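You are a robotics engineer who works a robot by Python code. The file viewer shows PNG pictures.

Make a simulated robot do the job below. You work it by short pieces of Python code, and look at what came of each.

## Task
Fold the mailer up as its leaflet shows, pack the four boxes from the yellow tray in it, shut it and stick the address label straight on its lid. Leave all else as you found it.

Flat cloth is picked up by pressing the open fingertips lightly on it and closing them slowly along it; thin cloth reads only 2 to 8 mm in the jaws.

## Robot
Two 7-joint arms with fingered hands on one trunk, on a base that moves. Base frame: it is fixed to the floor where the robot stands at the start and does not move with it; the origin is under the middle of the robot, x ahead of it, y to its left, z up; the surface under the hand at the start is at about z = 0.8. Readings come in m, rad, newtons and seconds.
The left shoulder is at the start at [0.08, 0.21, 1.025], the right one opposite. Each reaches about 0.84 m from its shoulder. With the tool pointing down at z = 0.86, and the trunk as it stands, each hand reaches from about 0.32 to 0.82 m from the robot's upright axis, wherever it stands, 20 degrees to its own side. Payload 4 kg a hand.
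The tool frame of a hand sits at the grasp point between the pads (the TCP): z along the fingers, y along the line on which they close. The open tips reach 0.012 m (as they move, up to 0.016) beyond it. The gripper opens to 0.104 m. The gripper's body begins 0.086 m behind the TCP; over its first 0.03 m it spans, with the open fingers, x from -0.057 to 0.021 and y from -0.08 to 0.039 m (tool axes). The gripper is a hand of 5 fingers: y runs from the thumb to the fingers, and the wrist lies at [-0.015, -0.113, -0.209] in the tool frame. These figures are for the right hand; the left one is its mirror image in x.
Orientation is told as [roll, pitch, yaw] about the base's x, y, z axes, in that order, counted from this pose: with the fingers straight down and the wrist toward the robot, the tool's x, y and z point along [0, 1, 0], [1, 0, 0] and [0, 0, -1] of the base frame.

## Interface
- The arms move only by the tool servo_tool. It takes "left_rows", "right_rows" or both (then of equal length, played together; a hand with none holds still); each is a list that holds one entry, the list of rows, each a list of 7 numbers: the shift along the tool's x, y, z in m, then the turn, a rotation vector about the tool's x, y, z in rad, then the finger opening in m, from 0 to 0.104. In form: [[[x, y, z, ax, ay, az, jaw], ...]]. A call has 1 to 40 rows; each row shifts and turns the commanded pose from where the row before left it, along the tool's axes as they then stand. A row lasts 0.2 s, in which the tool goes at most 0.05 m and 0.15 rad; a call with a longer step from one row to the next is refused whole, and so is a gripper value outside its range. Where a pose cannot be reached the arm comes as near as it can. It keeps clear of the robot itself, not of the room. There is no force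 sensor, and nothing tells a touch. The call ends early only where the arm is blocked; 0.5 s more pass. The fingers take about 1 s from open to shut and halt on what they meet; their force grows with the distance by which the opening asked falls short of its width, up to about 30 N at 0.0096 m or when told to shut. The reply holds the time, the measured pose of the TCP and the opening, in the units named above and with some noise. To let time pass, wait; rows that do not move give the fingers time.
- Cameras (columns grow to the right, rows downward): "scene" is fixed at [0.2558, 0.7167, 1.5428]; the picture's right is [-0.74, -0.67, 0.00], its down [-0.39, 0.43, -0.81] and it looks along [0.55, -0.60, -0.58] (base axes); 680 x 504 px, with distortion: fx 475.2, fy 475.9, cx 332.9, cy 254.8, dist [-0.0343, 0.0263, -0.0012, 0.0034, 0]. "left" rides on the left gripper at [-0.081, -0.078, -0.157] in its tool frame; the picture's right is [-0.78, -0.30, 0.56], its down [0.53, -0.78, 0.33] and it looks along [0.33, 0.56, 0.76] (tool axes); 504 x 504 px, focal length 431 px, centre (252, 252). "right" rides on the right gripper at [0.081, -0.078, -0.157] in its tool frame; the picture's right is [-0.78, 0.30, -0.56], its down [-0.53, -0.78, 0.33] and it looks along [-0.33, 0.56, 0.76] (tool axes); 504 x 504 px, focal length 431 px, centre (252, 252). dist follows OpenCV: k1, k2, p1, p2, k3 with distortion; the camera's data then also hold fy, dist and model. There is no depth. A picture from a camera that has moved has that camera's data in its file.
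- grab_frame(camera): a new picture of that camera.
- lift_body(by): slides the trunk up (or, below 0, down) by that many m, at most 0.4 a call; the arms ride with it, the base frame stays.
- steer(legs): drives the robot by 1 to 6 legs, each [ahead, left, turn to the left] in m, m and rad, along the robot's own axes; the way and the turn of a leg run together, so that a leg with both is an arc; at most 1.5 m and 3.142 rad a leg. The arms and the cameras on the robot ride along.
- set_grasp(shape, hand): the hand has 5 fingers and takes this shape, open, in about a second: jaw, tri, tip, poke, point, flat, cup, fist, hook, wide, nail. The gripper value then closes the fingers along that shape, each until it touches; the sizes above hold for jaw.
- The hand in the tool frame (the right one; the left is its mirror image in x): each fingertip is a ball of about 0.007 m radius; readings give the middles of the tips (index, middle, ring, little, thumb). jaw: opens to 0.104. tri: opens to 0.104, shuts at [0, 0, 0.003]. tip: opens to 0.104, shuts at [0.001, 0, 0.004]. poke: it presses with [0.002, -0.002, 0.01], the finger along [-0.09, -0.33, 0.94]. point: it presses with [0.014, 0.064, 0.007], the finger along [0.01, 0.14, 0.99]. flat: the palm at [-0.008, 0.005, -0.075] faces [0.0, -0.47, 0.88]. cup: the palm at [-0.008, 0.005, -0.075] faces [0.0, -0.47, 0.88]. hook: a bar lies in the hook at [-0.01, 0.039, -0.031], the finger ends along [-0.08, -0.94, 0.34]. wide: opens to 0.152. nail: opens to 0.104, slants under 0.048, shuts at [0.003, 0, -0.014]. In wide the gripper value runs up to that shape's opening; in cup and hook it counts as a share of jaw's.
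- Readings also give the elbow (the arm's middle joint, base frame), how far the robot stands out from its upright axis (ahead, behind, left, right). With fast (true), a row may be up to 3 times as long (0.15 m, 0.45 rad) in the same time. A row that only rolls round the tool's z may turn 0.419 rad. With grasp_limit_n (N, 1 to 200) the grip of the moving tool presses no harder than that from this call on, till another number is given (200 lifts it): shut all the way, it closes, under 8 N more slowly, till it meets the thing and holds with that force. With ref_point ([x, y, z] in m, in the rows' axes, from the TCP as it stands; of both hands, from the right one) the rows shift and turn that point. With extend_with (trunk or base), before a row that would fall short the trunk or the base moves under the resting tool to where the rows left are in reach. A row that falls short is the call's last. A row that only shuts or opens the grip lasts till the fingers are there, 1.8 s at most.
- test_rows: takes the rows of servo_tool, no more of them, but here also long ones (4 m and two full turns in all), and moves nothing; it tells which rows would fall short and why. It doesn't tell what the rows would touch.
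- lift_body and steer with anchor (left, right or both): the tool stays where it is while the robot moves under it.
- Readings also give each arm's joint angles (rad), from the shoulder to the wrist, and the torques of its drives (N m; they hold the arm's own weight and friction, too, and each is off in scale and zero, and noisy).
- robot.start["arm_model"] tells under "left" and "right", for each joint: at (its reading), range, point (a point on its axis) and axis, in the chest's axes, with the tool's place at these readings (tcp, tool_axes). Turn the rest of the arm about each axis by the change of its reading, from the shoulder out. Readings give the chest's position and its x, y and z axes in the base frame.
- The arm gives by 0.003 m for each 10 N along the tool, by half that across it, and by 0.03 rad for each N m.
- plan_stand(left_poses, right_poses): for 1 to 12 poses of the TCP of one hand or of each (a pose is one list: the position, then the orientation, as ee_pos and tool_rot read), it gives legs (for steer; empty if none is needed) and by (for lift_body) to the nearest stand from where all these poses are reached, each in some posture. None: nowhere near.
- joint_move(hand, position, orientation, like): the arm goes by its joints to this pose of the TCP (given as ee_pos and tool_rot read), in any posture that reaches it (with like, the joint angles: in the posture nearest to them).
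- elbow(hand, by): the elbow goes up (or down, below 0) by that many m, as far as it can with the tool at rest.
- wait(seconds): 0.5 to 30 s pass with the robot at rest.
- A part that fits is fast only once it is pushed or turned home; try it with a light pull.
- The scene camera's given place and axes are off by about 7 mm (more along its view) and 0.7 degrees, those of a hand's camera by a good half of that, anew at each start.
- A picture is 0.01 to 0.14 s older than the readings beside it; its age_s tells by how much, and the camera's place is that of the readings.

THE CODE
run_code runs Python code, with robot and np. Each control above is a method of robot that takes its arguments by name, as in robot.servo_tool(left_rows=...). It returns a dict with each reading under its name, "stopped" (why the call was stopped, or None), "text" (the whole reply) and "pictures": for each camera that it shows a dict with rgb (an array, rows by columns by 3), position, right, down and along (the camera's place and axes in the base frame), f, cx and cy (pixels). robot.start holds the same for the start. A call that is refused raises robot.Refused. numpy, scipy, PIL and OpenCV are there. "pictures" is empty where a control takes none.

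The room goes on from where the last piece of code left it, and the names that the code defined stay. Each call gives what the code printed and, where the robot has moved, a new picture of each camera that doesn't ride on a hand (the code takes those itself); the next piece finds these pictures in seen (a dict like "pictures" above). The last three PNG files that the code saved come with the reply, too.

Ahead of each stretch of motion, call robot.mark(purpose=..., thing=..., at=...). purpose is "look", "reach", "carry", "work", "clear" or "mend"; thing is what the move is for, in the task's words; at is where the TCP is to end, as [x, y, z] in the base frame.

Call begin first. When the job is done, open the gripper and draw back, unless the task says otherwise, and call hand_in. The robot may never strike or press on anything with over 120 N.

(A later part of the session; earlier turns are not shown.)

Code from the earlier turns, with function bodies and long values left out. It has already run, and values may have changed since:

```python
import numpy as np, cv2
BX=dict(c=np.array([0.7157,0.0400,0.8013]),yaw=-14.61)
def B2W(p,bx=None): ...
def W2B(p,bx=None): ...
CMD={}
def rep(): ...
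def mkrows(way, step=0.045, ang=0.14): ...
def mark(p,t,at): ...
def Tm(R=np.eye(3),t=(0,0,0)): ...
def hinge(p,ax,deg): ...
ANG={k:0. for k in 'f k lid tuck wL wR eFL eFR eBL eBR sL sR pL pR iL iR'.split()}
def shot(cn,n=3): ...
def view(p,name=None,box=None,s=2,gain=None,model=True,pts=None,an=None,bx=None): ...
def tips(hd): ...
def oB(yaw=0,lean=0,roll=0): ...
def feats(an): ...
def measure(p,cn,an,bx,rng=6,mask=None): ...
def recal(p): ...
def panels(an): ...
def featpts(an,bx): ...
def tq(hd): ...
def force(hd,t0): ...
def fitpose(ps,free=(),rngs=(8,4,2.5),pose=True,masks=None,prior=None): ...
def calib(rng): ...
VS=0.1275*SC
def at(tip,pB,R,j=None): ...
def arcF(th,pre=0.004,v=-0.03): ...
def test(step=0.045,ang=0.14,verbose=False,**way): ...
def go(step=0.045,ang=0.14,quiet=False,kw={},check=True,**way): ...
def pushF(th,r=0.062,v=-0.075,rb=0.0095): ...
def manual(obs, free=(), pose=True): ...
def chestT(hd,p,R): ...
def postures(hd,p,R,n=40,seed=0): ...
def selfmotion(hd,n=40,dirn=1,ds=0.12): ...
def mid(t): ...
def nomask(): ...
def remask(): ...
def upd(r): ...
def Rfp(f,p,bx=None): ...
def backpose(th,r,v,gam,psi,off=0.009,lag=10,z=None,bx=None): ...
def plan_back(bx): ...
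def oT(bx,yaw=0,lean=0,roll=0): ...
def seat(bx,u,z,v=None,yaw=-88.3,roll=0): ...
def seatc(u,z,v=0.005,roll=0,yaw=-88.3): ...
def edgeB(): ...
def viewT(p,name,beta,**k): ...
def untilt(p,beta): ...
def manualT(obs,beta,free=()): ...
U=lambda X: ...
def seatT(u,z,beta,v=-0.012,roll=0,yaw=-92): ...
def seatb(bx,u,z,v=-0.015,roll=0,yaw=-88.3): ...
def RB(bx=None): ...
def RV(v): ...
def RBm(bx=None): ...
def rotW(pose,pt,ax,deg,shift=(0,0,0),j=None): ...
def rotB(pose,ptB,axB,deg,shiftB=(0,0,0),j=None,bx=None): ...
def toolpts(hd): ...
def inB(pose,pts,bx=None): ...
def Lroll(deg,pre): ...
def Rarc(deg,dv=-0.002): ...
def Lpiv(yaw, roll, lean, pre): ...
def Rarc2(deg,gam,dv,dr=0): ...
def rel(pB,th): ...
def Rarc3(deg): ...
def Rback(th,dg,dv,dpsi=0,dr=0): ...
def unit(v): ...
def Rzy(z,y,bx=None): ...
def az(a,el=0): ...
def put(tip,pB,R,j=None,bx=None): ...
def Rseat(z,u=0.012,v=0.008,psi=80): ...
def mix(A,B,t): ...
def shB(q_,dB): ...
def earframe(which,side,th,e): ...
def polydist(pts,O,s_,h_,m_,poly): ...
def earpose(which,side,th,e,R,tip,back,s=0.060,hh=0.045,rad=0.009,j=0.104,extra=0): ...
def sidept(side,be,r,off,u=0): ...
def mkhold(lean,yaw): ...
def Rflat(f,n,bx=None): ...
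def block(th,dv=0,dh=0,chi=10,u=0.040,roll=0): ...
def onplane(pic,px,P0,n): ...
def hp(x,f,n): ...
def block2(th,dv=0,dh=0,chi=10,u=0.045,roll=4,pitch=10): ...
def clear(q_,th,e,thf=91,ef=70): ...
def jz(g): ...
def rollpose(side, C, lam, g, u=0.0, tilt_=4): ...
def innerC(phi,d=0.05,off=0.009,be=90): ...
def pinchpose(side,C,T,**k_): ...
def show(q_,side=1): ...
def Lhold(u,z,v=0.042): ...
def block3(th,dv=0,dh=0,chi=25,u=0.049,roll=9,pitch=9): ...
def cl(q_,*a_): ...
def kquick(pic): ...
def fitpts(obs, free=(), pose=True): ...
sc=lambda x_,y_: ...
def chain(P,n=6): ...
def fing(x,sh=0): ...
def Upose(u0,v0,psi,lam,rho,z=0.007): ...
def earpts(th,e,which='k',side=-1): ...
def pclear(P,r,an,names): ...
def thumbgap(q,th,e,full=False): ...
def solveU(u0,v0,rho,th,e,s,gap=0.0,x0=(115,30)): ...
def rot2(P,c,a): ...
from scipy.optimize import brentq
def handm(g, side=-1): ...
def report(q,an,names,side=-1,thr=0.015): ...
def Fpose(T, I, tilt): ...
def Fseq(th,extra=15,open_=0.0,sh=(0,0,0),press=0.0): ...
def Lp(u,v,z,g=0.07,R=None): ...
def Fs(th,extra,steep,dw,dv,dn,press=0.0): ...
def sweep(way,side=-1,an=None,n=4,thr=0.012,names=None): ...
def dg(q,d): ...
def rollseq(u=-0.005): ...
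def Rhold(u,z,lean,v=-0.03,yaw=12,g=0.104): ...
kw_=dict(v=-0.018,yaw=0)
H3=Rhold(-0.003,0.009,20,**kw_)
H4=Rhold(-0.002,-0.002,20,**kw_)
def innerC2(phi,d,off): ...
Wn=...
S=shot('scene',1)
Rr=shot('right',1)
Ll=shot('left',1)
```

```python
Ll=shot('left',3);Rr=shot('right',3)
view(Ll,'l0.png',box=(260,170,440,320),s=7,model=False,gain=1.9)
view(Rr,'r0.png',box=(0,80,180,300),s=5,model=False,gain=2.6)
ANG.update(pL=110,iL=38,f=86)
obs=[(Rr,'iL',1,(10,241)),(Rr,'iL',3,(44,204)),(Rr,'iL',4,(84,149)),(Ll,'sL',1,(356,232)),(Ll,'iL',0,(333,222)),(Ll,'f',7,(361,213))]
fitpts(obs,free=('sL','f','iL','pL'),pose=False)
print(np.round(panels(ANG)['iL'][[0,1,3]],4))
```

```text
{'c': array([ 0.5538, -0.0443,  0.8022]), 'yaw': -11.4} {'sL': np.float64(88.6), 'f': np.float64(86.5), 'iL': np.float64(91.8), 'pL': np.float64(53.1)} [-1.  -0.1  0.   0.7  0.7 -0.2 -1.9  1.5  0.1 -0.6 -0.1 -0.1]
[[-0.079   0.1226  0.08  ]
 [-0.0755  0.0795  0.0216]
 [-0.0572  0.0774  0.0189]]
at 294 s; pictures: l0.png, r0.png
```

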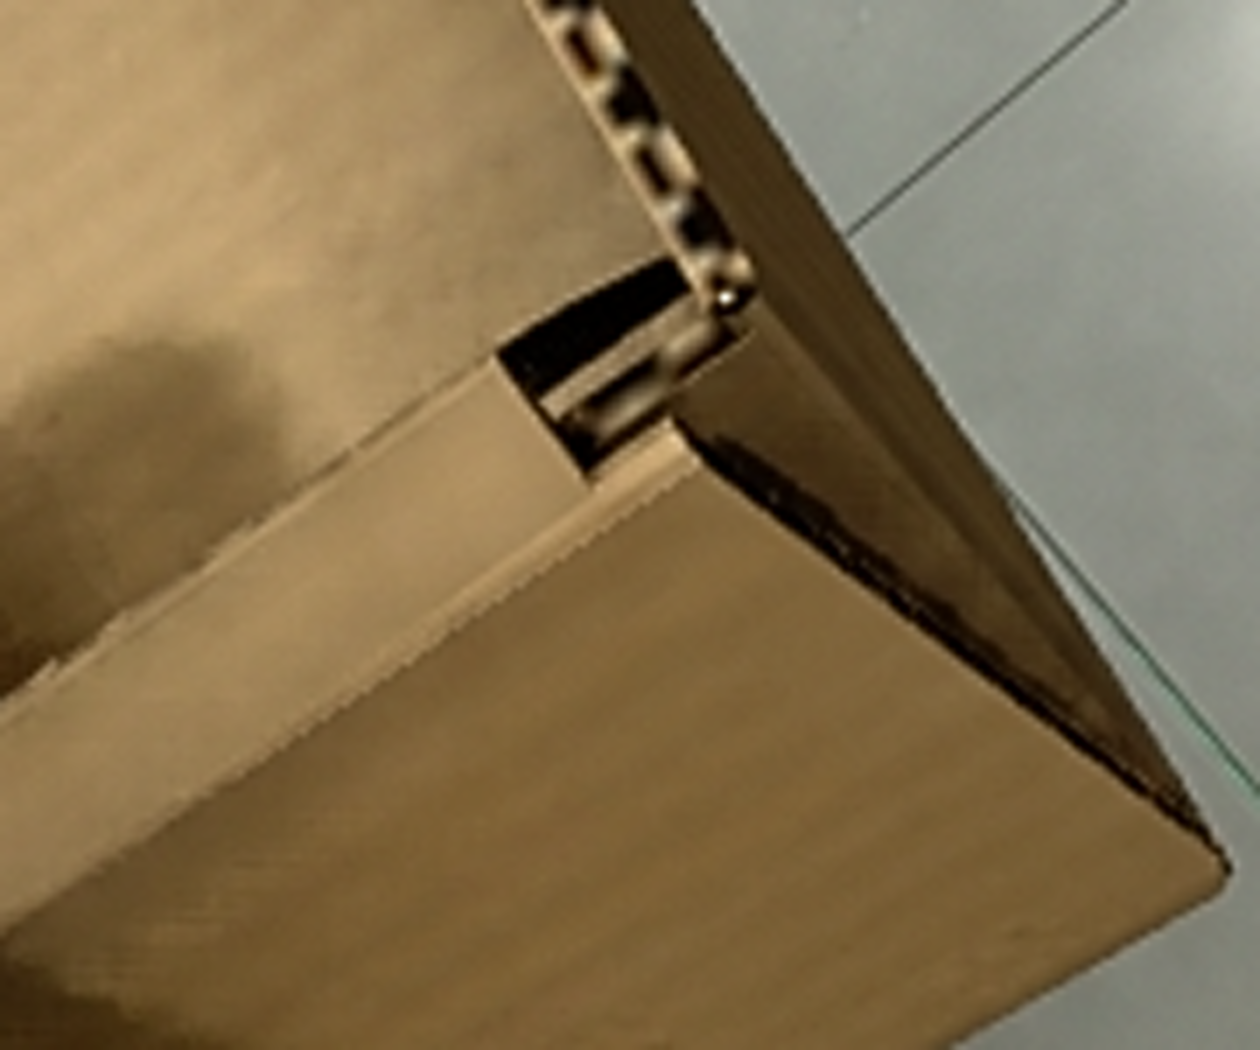

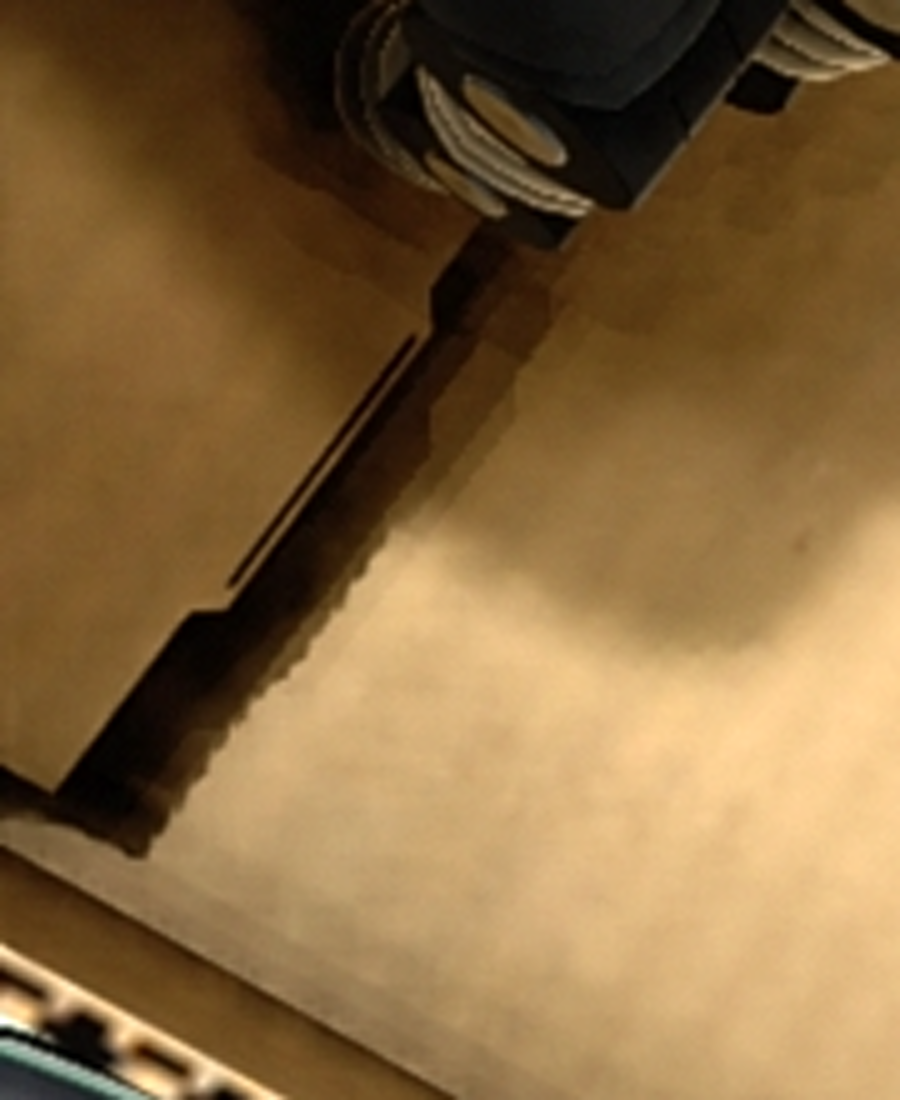

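```python
S=shot('scene',3)
ANG.update(k=84,lid=-3)
fitpose([S],free=('k','lid'),rngs=(6,3,2.5),pose=False)
view(S,'s.png',box=(350,240,520,400),s=7,gain=1.8)
view(Rr,'r0.png',box=(300,0,504,200),s=5,gain=2.6)
upd(robot.wait(seconds=0.5));rep();print(np.round([W2B(p) for p in tips('left')],4))
```

```text
fit [269] {'c': array([ 0.5538, -0.0443,  0.8022]), 'yaw': np.float64(-11.400000009079234)} {'k': 84.4, 'lid': -4.3} rms 0.76
left B [-0.0119  0.1141  0.0381] err mm [-2.6 -8.   8.3] rot [-1.5 -0.4 -0.1] gap 0.0409 q [ 1.11  0.77 -1.66  1.85  1.3  -1.26 -1.02]
right B [-0.0563 -0.0255  0.0308] err mm [-1.   0.   9.3] rot [-0.3 -1.2 -0.1] gap 0.0979 q [ 0.33  1.48 -2.13  2.09  0.88 -1.28  2.08]
t 298.8 stopped None base [0.1973, 0.0248, -0.103] chest [0.1988, 0.0264, 1.2029]
[[-0.0182  0.0842  0.0343]
 [-0.0011  0.0839  0.0366]
 [ 0.0157  0.0872  0.0412]
 [ 0.0289  0.0887  0.054 ]
 [-0.0116  0.1369  0.0357]]
at 299 s; pictures: scene, s.png, r0.png
```

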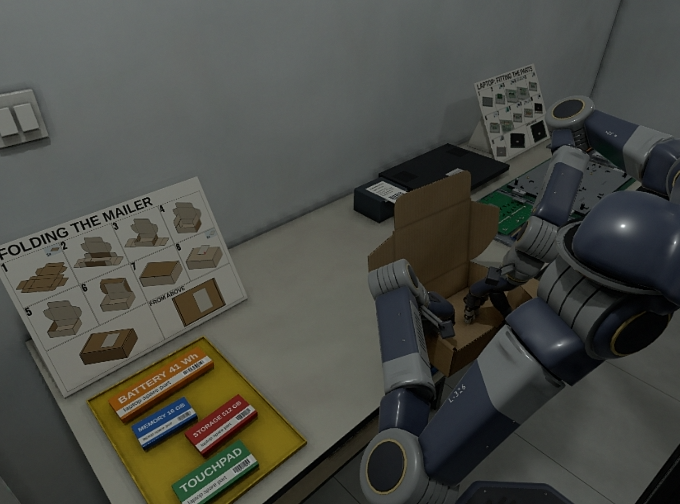

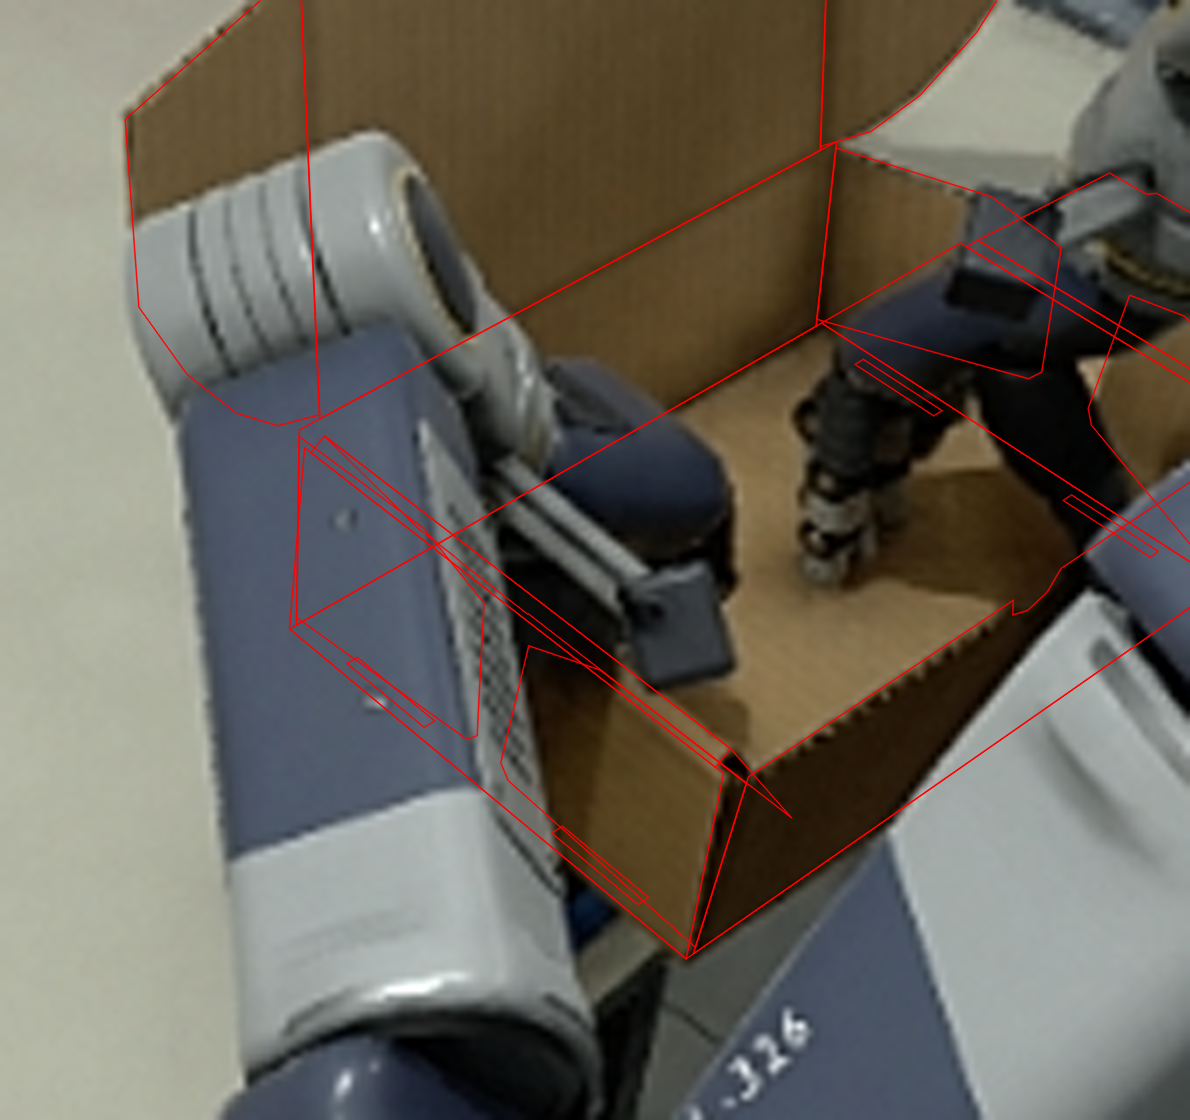

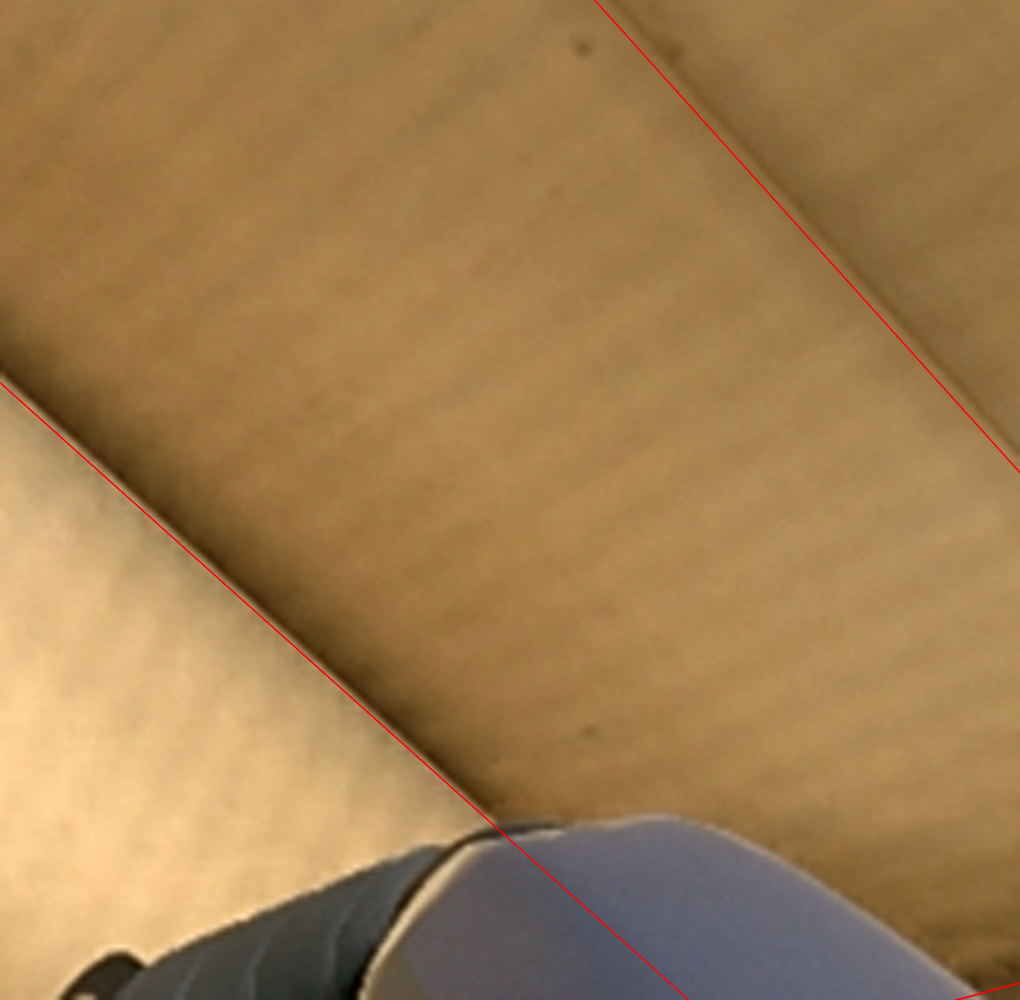

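```python
def sideT(side,phi,zf,lam=0,bias=0.002,pen=0.001,u=0.002,be=90.5):
    sn='L' if side>0 else 'R';an_=dict(ANG);an_.update({'s'+sn:be,'p'+sn:phi/2,'i'+sn:phi/2})
    X=panels(an_)['i'+sn];A_=np.array([side*X[0,1],X[0,2]]);B_=np.array([side*X[1,1],X[1,2]]);d_=unit(B_-A_);n_=np.array([d_[1],-d_[0]])
    if n_[0]>0 and phi>90: n_=-n_
    C=A_+n_*(0.008-pen);C=C+d_*(zf-C[1])/d_[1]
    def thv(g):
        q=rollpose(side,C,lam,g,u=u);P=handm(g,side)['t'];Y=inB(q,P[:,:3]);Y[:,1]*=side
        top=np.array([VS+0.076*np.cos(np.radians(be))+0.001,0.076]);
        d=np.where(Y[:,2]<0.076,Y[:,1]-(VS+0.001+Y[:,2]*np.cos(np.radians(be))),np.sign(Y[:,1]-top[0]+0.004)*np.hypot(Y[:,1]-top[0],Y[:,2]-top[1]))-P[:,3]
        return d[Y[:,2]<0.076+P[:,3]].min()+bias
    g=brentq(thv,0.0,0.104) if thv(0.0)<0 else 0.0
    return rollpose(side,C,lam,g,u=u)
Wn=[sideT(1,p,zf,lam) for p,zf,lam in ((130,0.047,4),(145,0.037,2),(158,0.030,0),(168,0.027,0))]
for q in Wn: show(q)
mark('mend','left inner side wall',Wn[-1][0])
go(left=[Wn[0],None,Wn[1],Wn[2]],step=0.006,ang=0.06)
print(np.round([W2B(p) for p in tips('left')],4))
Rr=shot('right',1);Ll=shot('left',1)
ANG.update(pL=79,iL=79,sL=90)
view(Ll,'l0.png',box=(260,170,440,320),s=7,model=False,gain=1.9);view(Ll,'l.png',s=2,gain=1.6);view(Rr,'r.png',s=2,gain=1.6)
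```

```text
0.051 [[0.002, 0.071, 0.047], [-0.009, 0.137, 0.043], [-0.007, 0.105, 0.127], [-0.009, 0.232, 0.253], [-0.101, 0.193, 0.197]]
0.039 [[0.002, 0.082, 0.037], [-0.009, 0.136, 0.035], [-0.007, 0.107, 0.118], [-0.009, 0.229, 0.248], [-0.101, 0.192, 0.191]]
0.028 [[0.002, 0.093, 0.03], [-0.009, 0.136, 0.03], [-0.007, 0.109, 0.111], [-0.009, 0.227, 0.245], [-0.101, 0.192, 0.187]]
0.018 [[0.002, 0.102, 0.027], [-0.009, 0.134, 0.027], [-0.007, 0.112, 0.107], [-0.009, 0.23, 0.241], [-0.101, 0.195, 0.183]]
left B [-0.0123  0.1101  0.0417] err mm [-2.9 -3.7  6. ] rot [-0.7 -0.2 -0. ] gap 0.0412 q [ 1.07  0.77 -1.64  1.86  1.26 -1.28 -0.97]
right B [-0.0559 -0.0257  0.031 ] err mm [-0.7 -0.2  9.5] rot [-0.5 -1.1 -0.2] gap 0.0957 q [ 0.33  1.48 -2.13  2.08  0.88 -1.28  2.08]
t 301.5 stopped None base [0.1973, 0.0247, -0.103] chest [0.2003, 0.0256, 1.2025]
[[-0.0177  0.0828  0.039 ]
 [-0.0012  0.0823  0.0409]
 [ 0.0158  0.0863  0.0442]
 [ 0.0299  0.0842  0.0573]
 [-0.0121  0.1329  0.0399]]
at 302 s; pictures: scene, l0.png, l.png, r.png
```

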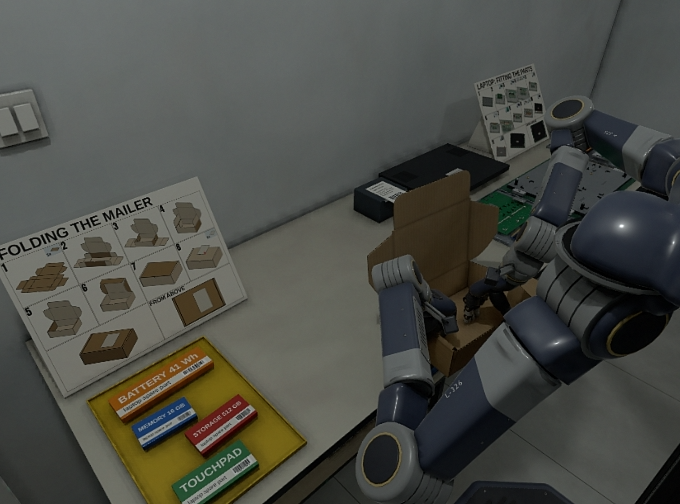

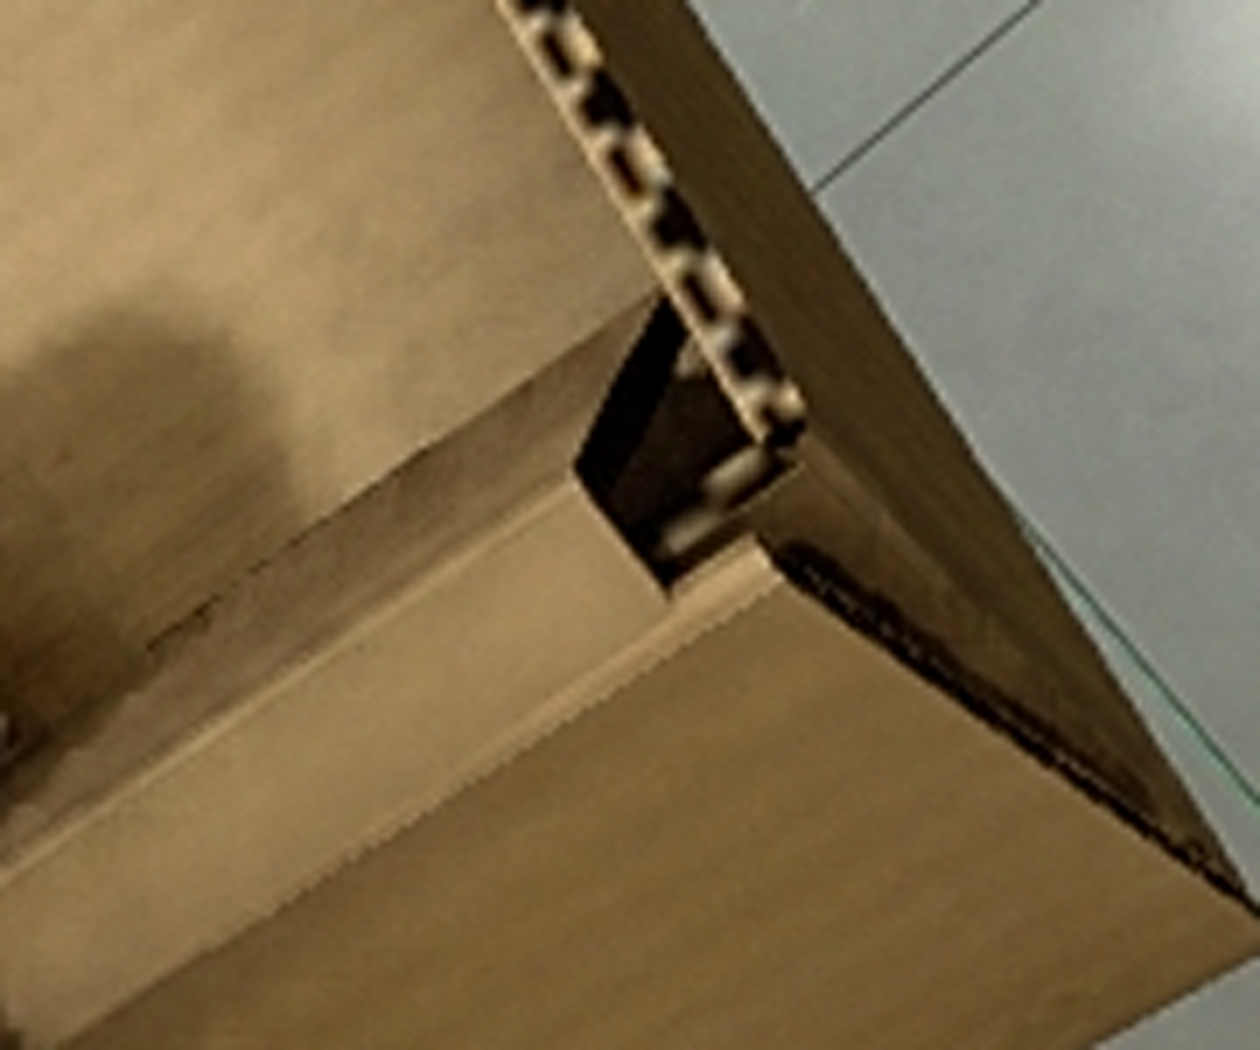

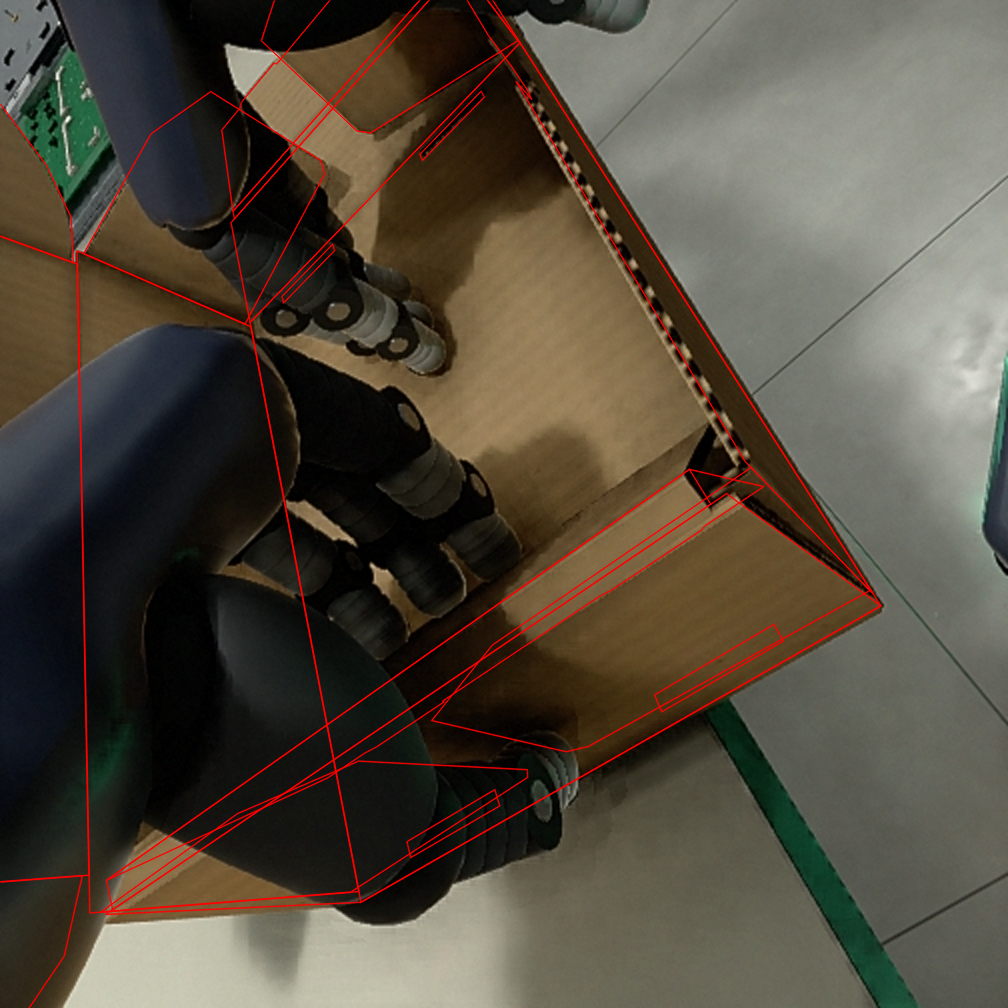

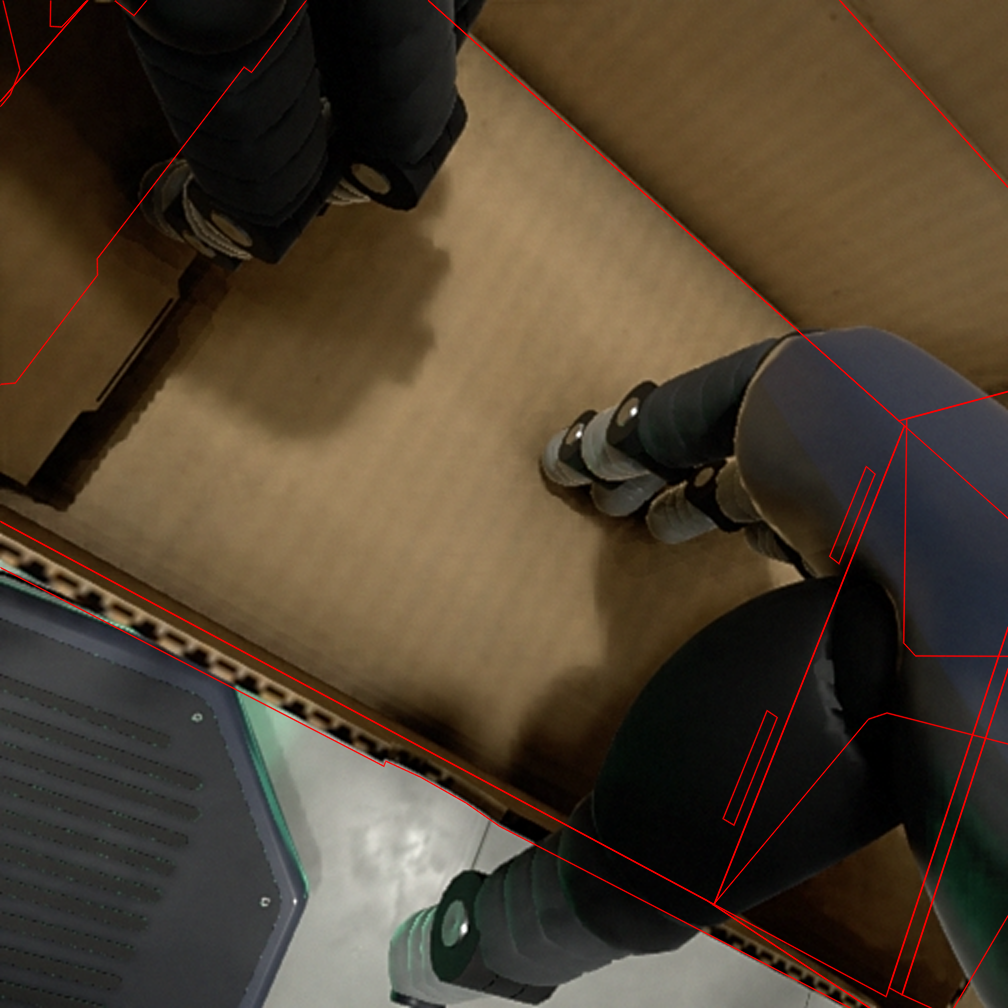

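```python
def Gpose(g,T,I,tilt):
    # T: where the thumb's IP joint is to lie ; I: where the index DIP joint is to lie (direction only)
    H=handm(g);a_=H['t'][4,:3];b_=H['i'][4,:3]
    dT=unit(b_-a_);dB=unit(np.array(I)-np.array(T))
    zT=unit(np.array([0,0,1.])-dT*dT[2]);zB=np.array(az(90,-tilt));zB=unit(zB-dB*(zB@dB))
    R_=RBm()@np.column_stack([dB,zB,np.cross(dB,zB)])@np.column_stack([dT,zT,np.cross(dT,zT)]).T
    return put(b_,I,R_,g)
ANG.update(k=84.3,f=85,eFR=70,eBR=70,lid=-4,pL=53,iL=90,sL=89.5)
for tilt in (0,8,16):
    G1=Gpose(0.152,(-0.047,-0.138,0.092),(0.102,-0.123,0.058),tilt)
    G2=Gpose(0.146,(-0.047,-0.138,0.080),(0.097,-0.123,0.058),tilt)
    G3=Gpose(0.130,(-0.041,-0.135,0.071),(0.086,-0.123,0.058),tilt)
    print(tilt,np.round(inB(G1,handm(0.152)['t'][[0,4,8],:3]),3).tolist(),np.round(inB(G1,[[-0.015,-0.113,-0.209]]),3))
    for q,an_ in ((G1,ANG),(G2,ANG),(G3,dict(ANG,k=90,f=90,eFR=76))): print('  ',report(q,an_,['k','lid','wR','eBR','eFR','f']))
    r_=robot.plan_stand(right_poses=[list(q[0])+list(rpy(q[1])) for q in (G1,G3)]) if 'rpy' in globals() else None
    qc=tuple(CMD['right']);u1=shB(qc,(-0.012,0,0.02));u2=shB(qc,(-0.012,-0.02,0.10))
    G0=shB(G1,(0,-0.06,0.005));u3=shB(mix(u2,G0,0.6),(-0.005,-0.06,0.06))
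    print(test(right=[u1,u2,u3,G0,G1,(G2[0],G2[1],0.104),(G3[0],G3[1],0.104)][:3]+[(q[0],q[1],0.104) for q in (G0,G1,G2,G3)],verbose=True) if False else test(right=[(q[0],q[1],0.104) for q in (u1,u2,u3,G0,G1,G2,G3)],verbose=True))
```

```text
0 [[-0.058, -0.12, 0.092], [-0.039, -0.137, 0.09], [-0.018, -0.165, 0.087]] [[-0.075 -0.318  0.081]]
   i[k:5@5 eBR:5@5] m[k:3@5 eBR:3@5] r[k:2@4 eBR:2@4] l[k:7@0 eBR:7@0 tab:4] t[eFR:7@5] palm[tab:12]
   i[k:1@5 lid:12@3 wR:13@3 eBR:1@5] m[k:-0@5 eBR:-0@5] r[k:-0@4 eBR:-0@4] l[k:4@0 eBR:4@0 tab:3] t[eFR:-3@5] palm[tab:8]
   i[k:-4@4 lid:11@2 wR:12@2 eBR:-4@4] m[k:-6@4 eBR:-6@4] r[k:-8@3 eBR:-6@3] l[k:-3@0 eBR:-3@0 tab:3] t[eFR:-7@4] palm[tab:4]
19 rows: right hand would fall short: row 19 (row 19: joint 1, 5 at its end (1 is at the shoulder); short by 0.003 m and 0.017 rad; another posture of the arm reaches the last pose; with extend_with the robot looks for a place from which the rows are in reach)
False
8 [[-0.059, -0.12, 0.089], [-0.039, -0.137, 0.09], [-0.017, -0.164, 0.091]] [[-0.07  -0.319  0.105]]
   i[k:5@5 eBR:5@5] m[k:4@5 eBR:4@5] r[k:4@3 eBR:4@3] l[k:11@0 eBR:11@0 tab:5] t[eFR:8@4]
   i[k:1@5 lid:12@3 wR:14@3 eBR:1@5] m[k:1@4 eBR:1@4] r[k:1@3 eBR:1@3] l[k:9@0 eBR:9@0 tab:5] t[eFR:-3@4]
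   i[k:-4@4 lid:11@3 wR:13@3 eBR:-4@4] m[k:-5@3 eBR:-5@4] r[k:-7@2 eBR:-6@2] l[k:4@0 eBR:4@0 tab:5] t[eFR:-7@3] palm[tab:13]
19 rows: every row is in reach
True
16 [[-0.059, -0.121, 0.087], [-0.039, -0.137, 0.09], [-0.016, -0.163, 0.095]] [[-0.064 -0.316  0.128]]
   i[k:5@5 eBR:5@5] m[k:5@4 eBR:5@4] r[k:5@2 eBR:5@2] l[tab:7] t[eFR:8@4]
   i[k:1@5 lid:13@4 wR:14@4 eBR:1@5] m[k:1@3 eBR:1@3] r[k:2@1 eBR:2@1] l[tab:7] t[eFR:-3@4]
   i[k:-4@4 lid:12@3 wR:13@4 eBR:-4@4] m[k:-5@3 eBR:-5@3] r[k:-6@1 eBR:-6@1] l[k:11@0 eBR:10@0 tab:7] t[eFR:-7@3]
17 rows: every row is in reach
True
at 304 s; pictures: scene
```

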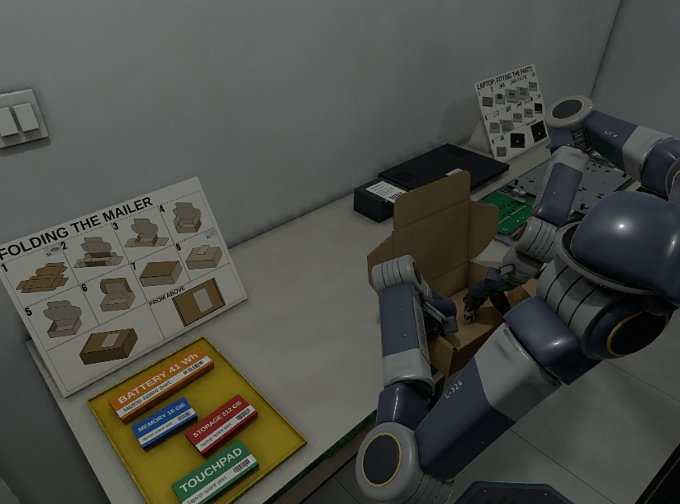

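```python
def Hpose(g,T,Lf,tilt):
    H=handm(g);a_=H['t'][0,:3];b_=H['l'][4,:3]
    dT=unit(b_-a_);dB=unit(np.array(Lf)-np.array(T))
    zT=unit(np.array([0,0,1.])-dT*dT[2]);zB=np.array(az(90,-tilt));zB=unit(zB-dB*(zB@dB))
    R_=RBm()@np.column_stack([dB,zB,np.cross(dB,zB)])@np.column_stack([dT,zT,np.cross(dT,zT)]).T
    return put(a_,T,R_,g)
print(np.round(handm(0.152)['l'][::4],3),np.round(handm(0.152)['t'][::4],3))
for zt in (0.05,0.066):
  for tilt in (8,16):
    G1=Hpose(0.152,(-0.110,-0.114,zt),(0.055,-0.130,0.092),tilt)
    G3=Hpose(0.140,(-0.097,-0.113,zt),(0.05,-0.130,0.072),tilt)
    print(zt,tilt,np.round(inB(G1,handm(0.152)['l'][[0,4,8,12],:3]),3).tolist(),np.round(inB(G1,[[-0.015,-0.113,-0.209]]),3))
    for q,an_ in ((G1,ANG),(G3,dict(ANG,k=90,f=90))): print('  ',report(q,an_,['k','lid','wR','eBR','eFR','f']))
    G0=shB(G1,(0,-0.06,0.005));u3=shB(mix(u2,G0,0.6),(-0.005,-0.06,0.06))
    print(test(right=[(q[0],q[1],0.104) for q in (u1,u2,u3,G0,G1,G3)],verbose=True))
```

```text
[[-0.043  0.083 -0.036  0.007]
 [-0.043  0.079 -0.049  0.008]
 [-0.043  0.069 -0.065  0.009]
 [-0.043  0.029 -0.084  0.012]] [[ 0.    -0.084 -0.013  0.007]
 [ 0.003 -0.066 -0.032  0.009]
 [ 0.005 -0.047 -0.06   0.012]
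 [ 0.005 -0.032 -0.078  0.017]]
0.05 8 [[0.059, -0.116, 0.092], [0.057, -0.13, 0.092], [0.049, -0.147, 0.09], [0.015, -0.172, 0.075]] [[-0.112 -0.313  0.055]]
   r[eBR:14@10] l[wR:12@5 eBR:8@9] t[eFR:1@4 f:1@4] palm[eBR:10@18] wrist[tab:14]
   r[wR:9@8 eBR:4@9] l[k:11@1 lid:12@0 wR:5@3 eBR:-5@3] t[eFR:-4@3 f:-4@3] palm[eBR:14@18] wrist[tab:13]
18 rows: right hand would fall short: row 9, 10, 12, 13, 14, 15 (row 9: joint 1 at its end (1 is at the shoulder); short by 0.006 m and 0.035 rad; another posture of the arm reaches the last pose; with extend_with the robot looks for a place from which the rows are in reach)
False
0.05 16 [[0.059, -0.117, 0.09], [0.057, -0.13, 0.092], [0.048, -0.147, 0.093], [0.014, -0.172, 0.081]] [[-0.119 -0.31   0.081]]
   l[wR:12@5 eBR:10@9] t[eFR:-0@4 f:-0@4] palm[eBR:14@18]
   r[wR:9@8 eBR:5@9] l[k:11@0 lid:12@0 wR:5@4 eBR:-6@3] t[eFR:-4@3 f:-4@3]
18 rows: right hand would fall short: row 7, 8, 9, 10, 17 (row 7: the arm would meet the robot's body; short by 0.017 m and 0.122 rad; another posture of the arm reaches the last pose; with extend_with the robot looks for a place from which the rows are in reach)
False
0.066 8 [[0.062, -0.117, 0.092], [0.06, -0.13, 0.093], [0.052, -0.147, 0.091], [0.017, -0.172, 0.079]] [[-0.112 -0.313  0.071]]
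   l[wR:9@5 eBR:9@9] t[eFR:1@4 f:-0@4] palm[eBR:12@18]
   m[wR:11@8] r[wR:6@8 eBR:5@8] l[k:10@1 lid:10@0 wR:5@3 eBR:-7@3] t[eFR:-4@3 f:-4@3]
18 rows: right hand would fall short: row 10, 11, 12, 13, 14, 15 (row 10: joint 1, 5 at its end (1 is at the shoulder); short by 0.011 m and 0.07 rad; another posture of the arm reaches the last pose; with extend_with the robot looks for a place from which the rows are in reach)
False
0.066 16 [[0.062, -0.117, 0.09], [0.06, -0.13, 0.093], [0.052, -0.147, 0.094], [0.016, -0.173, 0.086]] [[-0.116 -0.31   0.098]]
   l[wR:9@5 eBR:11@5] t[eFR:1@4 f:-1@4]
   m[wR:13@8] r[wR:6@8 eBR:5@7] l[k:9@1 lid:11@0 wR:5@4 eBR:-7@3] t[eFR:-5@3 f:-5@3]
18 rows: right hand would fall short: row 10, 12, 13, 14, 15 (row 10: joint 1 at its end (1 is at the shoulder); short by 0.007 m and 0.052 rad; another posture of the arm reaches the last pose; with extend_with the robot looks for a place from which the rows are in reach)
False
at 307 s; pictures: scene
```

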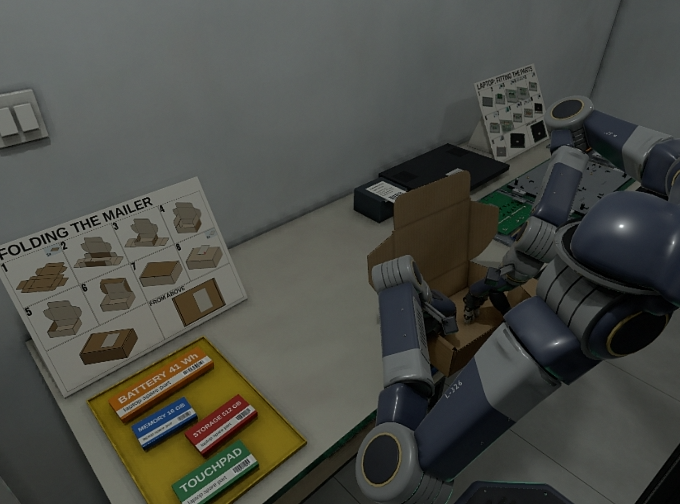

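```python
def moved(bx,piv,dyaw,sh):
    P=B2W(np.array(piv,float),bx);M=RV(np.array([0,0,np.radians(dyaw)]))
    return dict(c=P+M@(bx['c']-P)+RBm(bx)@np.array(sh,float),yaw=bx['yaw']+dyaw)
def carry(q,b0,b1):
    M=RBm(b1)@RBm(b0).T;return (b1['c']+M@(q[0]-b0['c']),M@q[1],q[2])
B0=dict(c=BX['c'].copy(),yaw=BX['yaw']);B1=moved(B0,(0,0.11,0),6.4,(0.05,0,0));print(B1)
qr=shB(tuple(CMD['right']),(0.002,0,0.007));ql=shB(tuple(CMD['left']),(0,-0.003,0.004))
m1r,m1l=carry(qr,B0,B1),carry(ql,B0,B1)
BX.update(B1);print(edgeB())
lback=sideT(1,134,0.046,3)
u1=shB(m1r,(-0.014,0,0.018));u2=shB(m1r,(-0.014,-0.025,0.10))
for tilt in (8,12):
    G1=Hpose(0.144,(-0.110,-0.114,0.058),(0.05,-0.130,0.092),tilt)
    G3=Hpose(0.131,(-0.097,-0.113,0.058),(0.044,-0.130,0.072),tilt)
    print(tilt,np.round(inB(G1,handm(G1[2])['l'][[0,4,8],:3]),3).tolist(),np.round(inB(G3,handm(G3[2])['l'][[0,4,8],:3]),3).tolist())
    for q,an_ in ((G1,ANG),(G3,dict(ANG,k=90,f=90))): print('  ',report(q,an_,['k','lid','wR','eBR','eFR','f']))
    G0=shB(G1,(0.0,-0.06,0.005));u3=shB(mix(u2,G0,0.5),(0.01,-0.07,0.05))
    print(test(right=[(q[0],q[1],0.104) for q in (qr,m1r,u1,u2,u3,G0,G1,G3)],verbose=True))
print(test(left=[ql,m1l,lback,sideT(1,168,0.027)],verbose=True))
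BX.update(B0)
```

```text
{'c': array([ 0.615 , -0.056 ,  0.8022]), 'yaw': np.float64(-5.000000009079233)}
[[-0.085   0.1692 -0.0022]
 [-0.0847 -0.0315 -0.0022]]
8 [[0.053, -0.116, 0.091], [0.052, -0.13, 0.092], [0.045, -0.148, 0.091]] [[0.056, -0.118, 0.072], [0.056, -0.131, 0.073], [0.052, -0.149, 0.073]]
   l[eBR:9@7] t[eFR:1@4 f:1@4]
   r[wR:13@8 eBR:5@9] l[wR:10@4 eBR:-6@4] t[eFR:-3@3 f:-3@3]
21 rows: every row is in reach
True
12 [[0.053, -0.116, 0.09], [0.052, -0.13, 0.092], [0.045, -0.147, 0.092]] [[0.056, -0.118, 0.071], [0.056, -0.131, 0.073], [0.051, -0.149, 0.075]]
   l[eBR:10@6] t[eFR:1@4 f:1@4]
   r[wR:13@8 eBR:6@9] l[wR:10@4 eBR:-6@4] t[eFR:-3@3 f:-3@3]
21 rows: every row is in reach
True
5 rows: every row is in reach
True
at 309 s; pictures: scene
```

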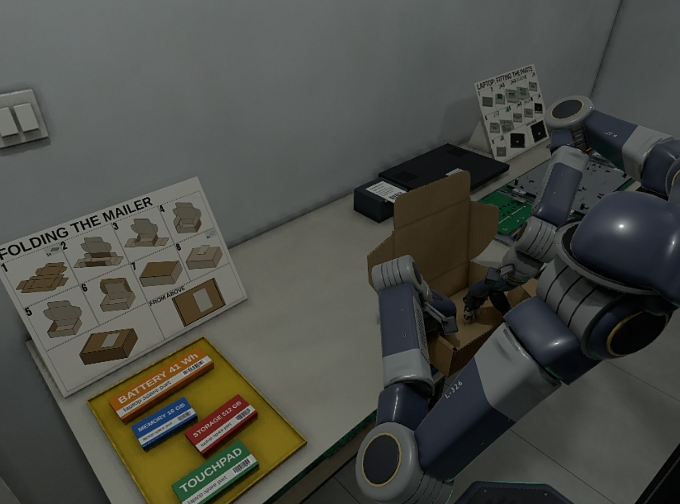

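```python
mark('carry','mailer',m1r[0])
go(right=[qr,m1r],left=[ql,m1l],step=[0.008,0.015],ang=0.05)
BX.update(B1)
mark('reach','front and back wall',G0[0])
go(right=[u1,u2],step=[0.02,0.045])
upd(robot.set_grasp(shape='wide',hand='right'));CMD['right'][2]=0.152
print(np.round(toolpts('right'),4));print(np.round([W2B(p) for p in tips('left')],4))
S=shot('scene',2);Rr=shot('right',2);Ll=shot('left',2)
view(S,'s.png',box=(240,130,600,504),s=3,gain=1.2);view(Ll,'l.png',s=2,gain=1.6);view(Rr,'r.png',s=2,gain=1.6)
```

```text
left B [0.0407 0.1072 0.0413] err mm [ 0.1 -2.5  1.6] rot [-0.2 -0.2 -0.1] gap 0.0308 q [ 0.9   0.8  -1.5   1.73  1.25 -1.24 -0.88]
right B [ 0.0139 -0.0312  0.0338] err mm [ 1.7 -0.6  5.3] rot [-0.  -0.1 -0.3] gap 0.0946 q [ 0.42  1.56 -2.1   1.92  1.02 -1.09  1.7 ]
t 310.9 stopped None base [0.1974, 0.0248, -0.103] chest [0.2026, 0.0266, 1.2007]
left B [-0.0098  0.1079  0.041 ] err mm [-0.4 -2.8  1.3] rot [-0.3 -0.2 -0.1] gap 0.0318 q [ 0.9   0.8  -1.51  1.73  1.25 -1.24 -0.89]
right B [-0.0651 -0.0486  0.1326] err mm [2.1 1.9 4.1] rot [ 0.1  0.1 -0.1] gap 0.1005 q [ 0.58  1.82 -1.87  2.11  1.32 -1.17  1.59]
t 312.3 stopped None base [0.1974, 0.0248, -0.103] chest [0.203, 0.0263, 1.2034]
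[[ 0.0059  0.0816 -0.014 ]
 [-0.0107  0.08   -0.0111]
 [-0.0284  0.0811 -0.0146]
 [-0.0453  0.0751 -0.0345]
 [-0.0002 -0.0826 -0.0134]]
[[-0.0141  0.085   0.0367]
 [ 0.0009  0.0834  0.039 ]
 [ 0.018   0.0867  0.0436]
 [ 0.032   0.0858  0.0565]
 [-0.0085  0.1278  0.0384]]
at 313 s; pictures: scene, s.png, l.png, r.png
```

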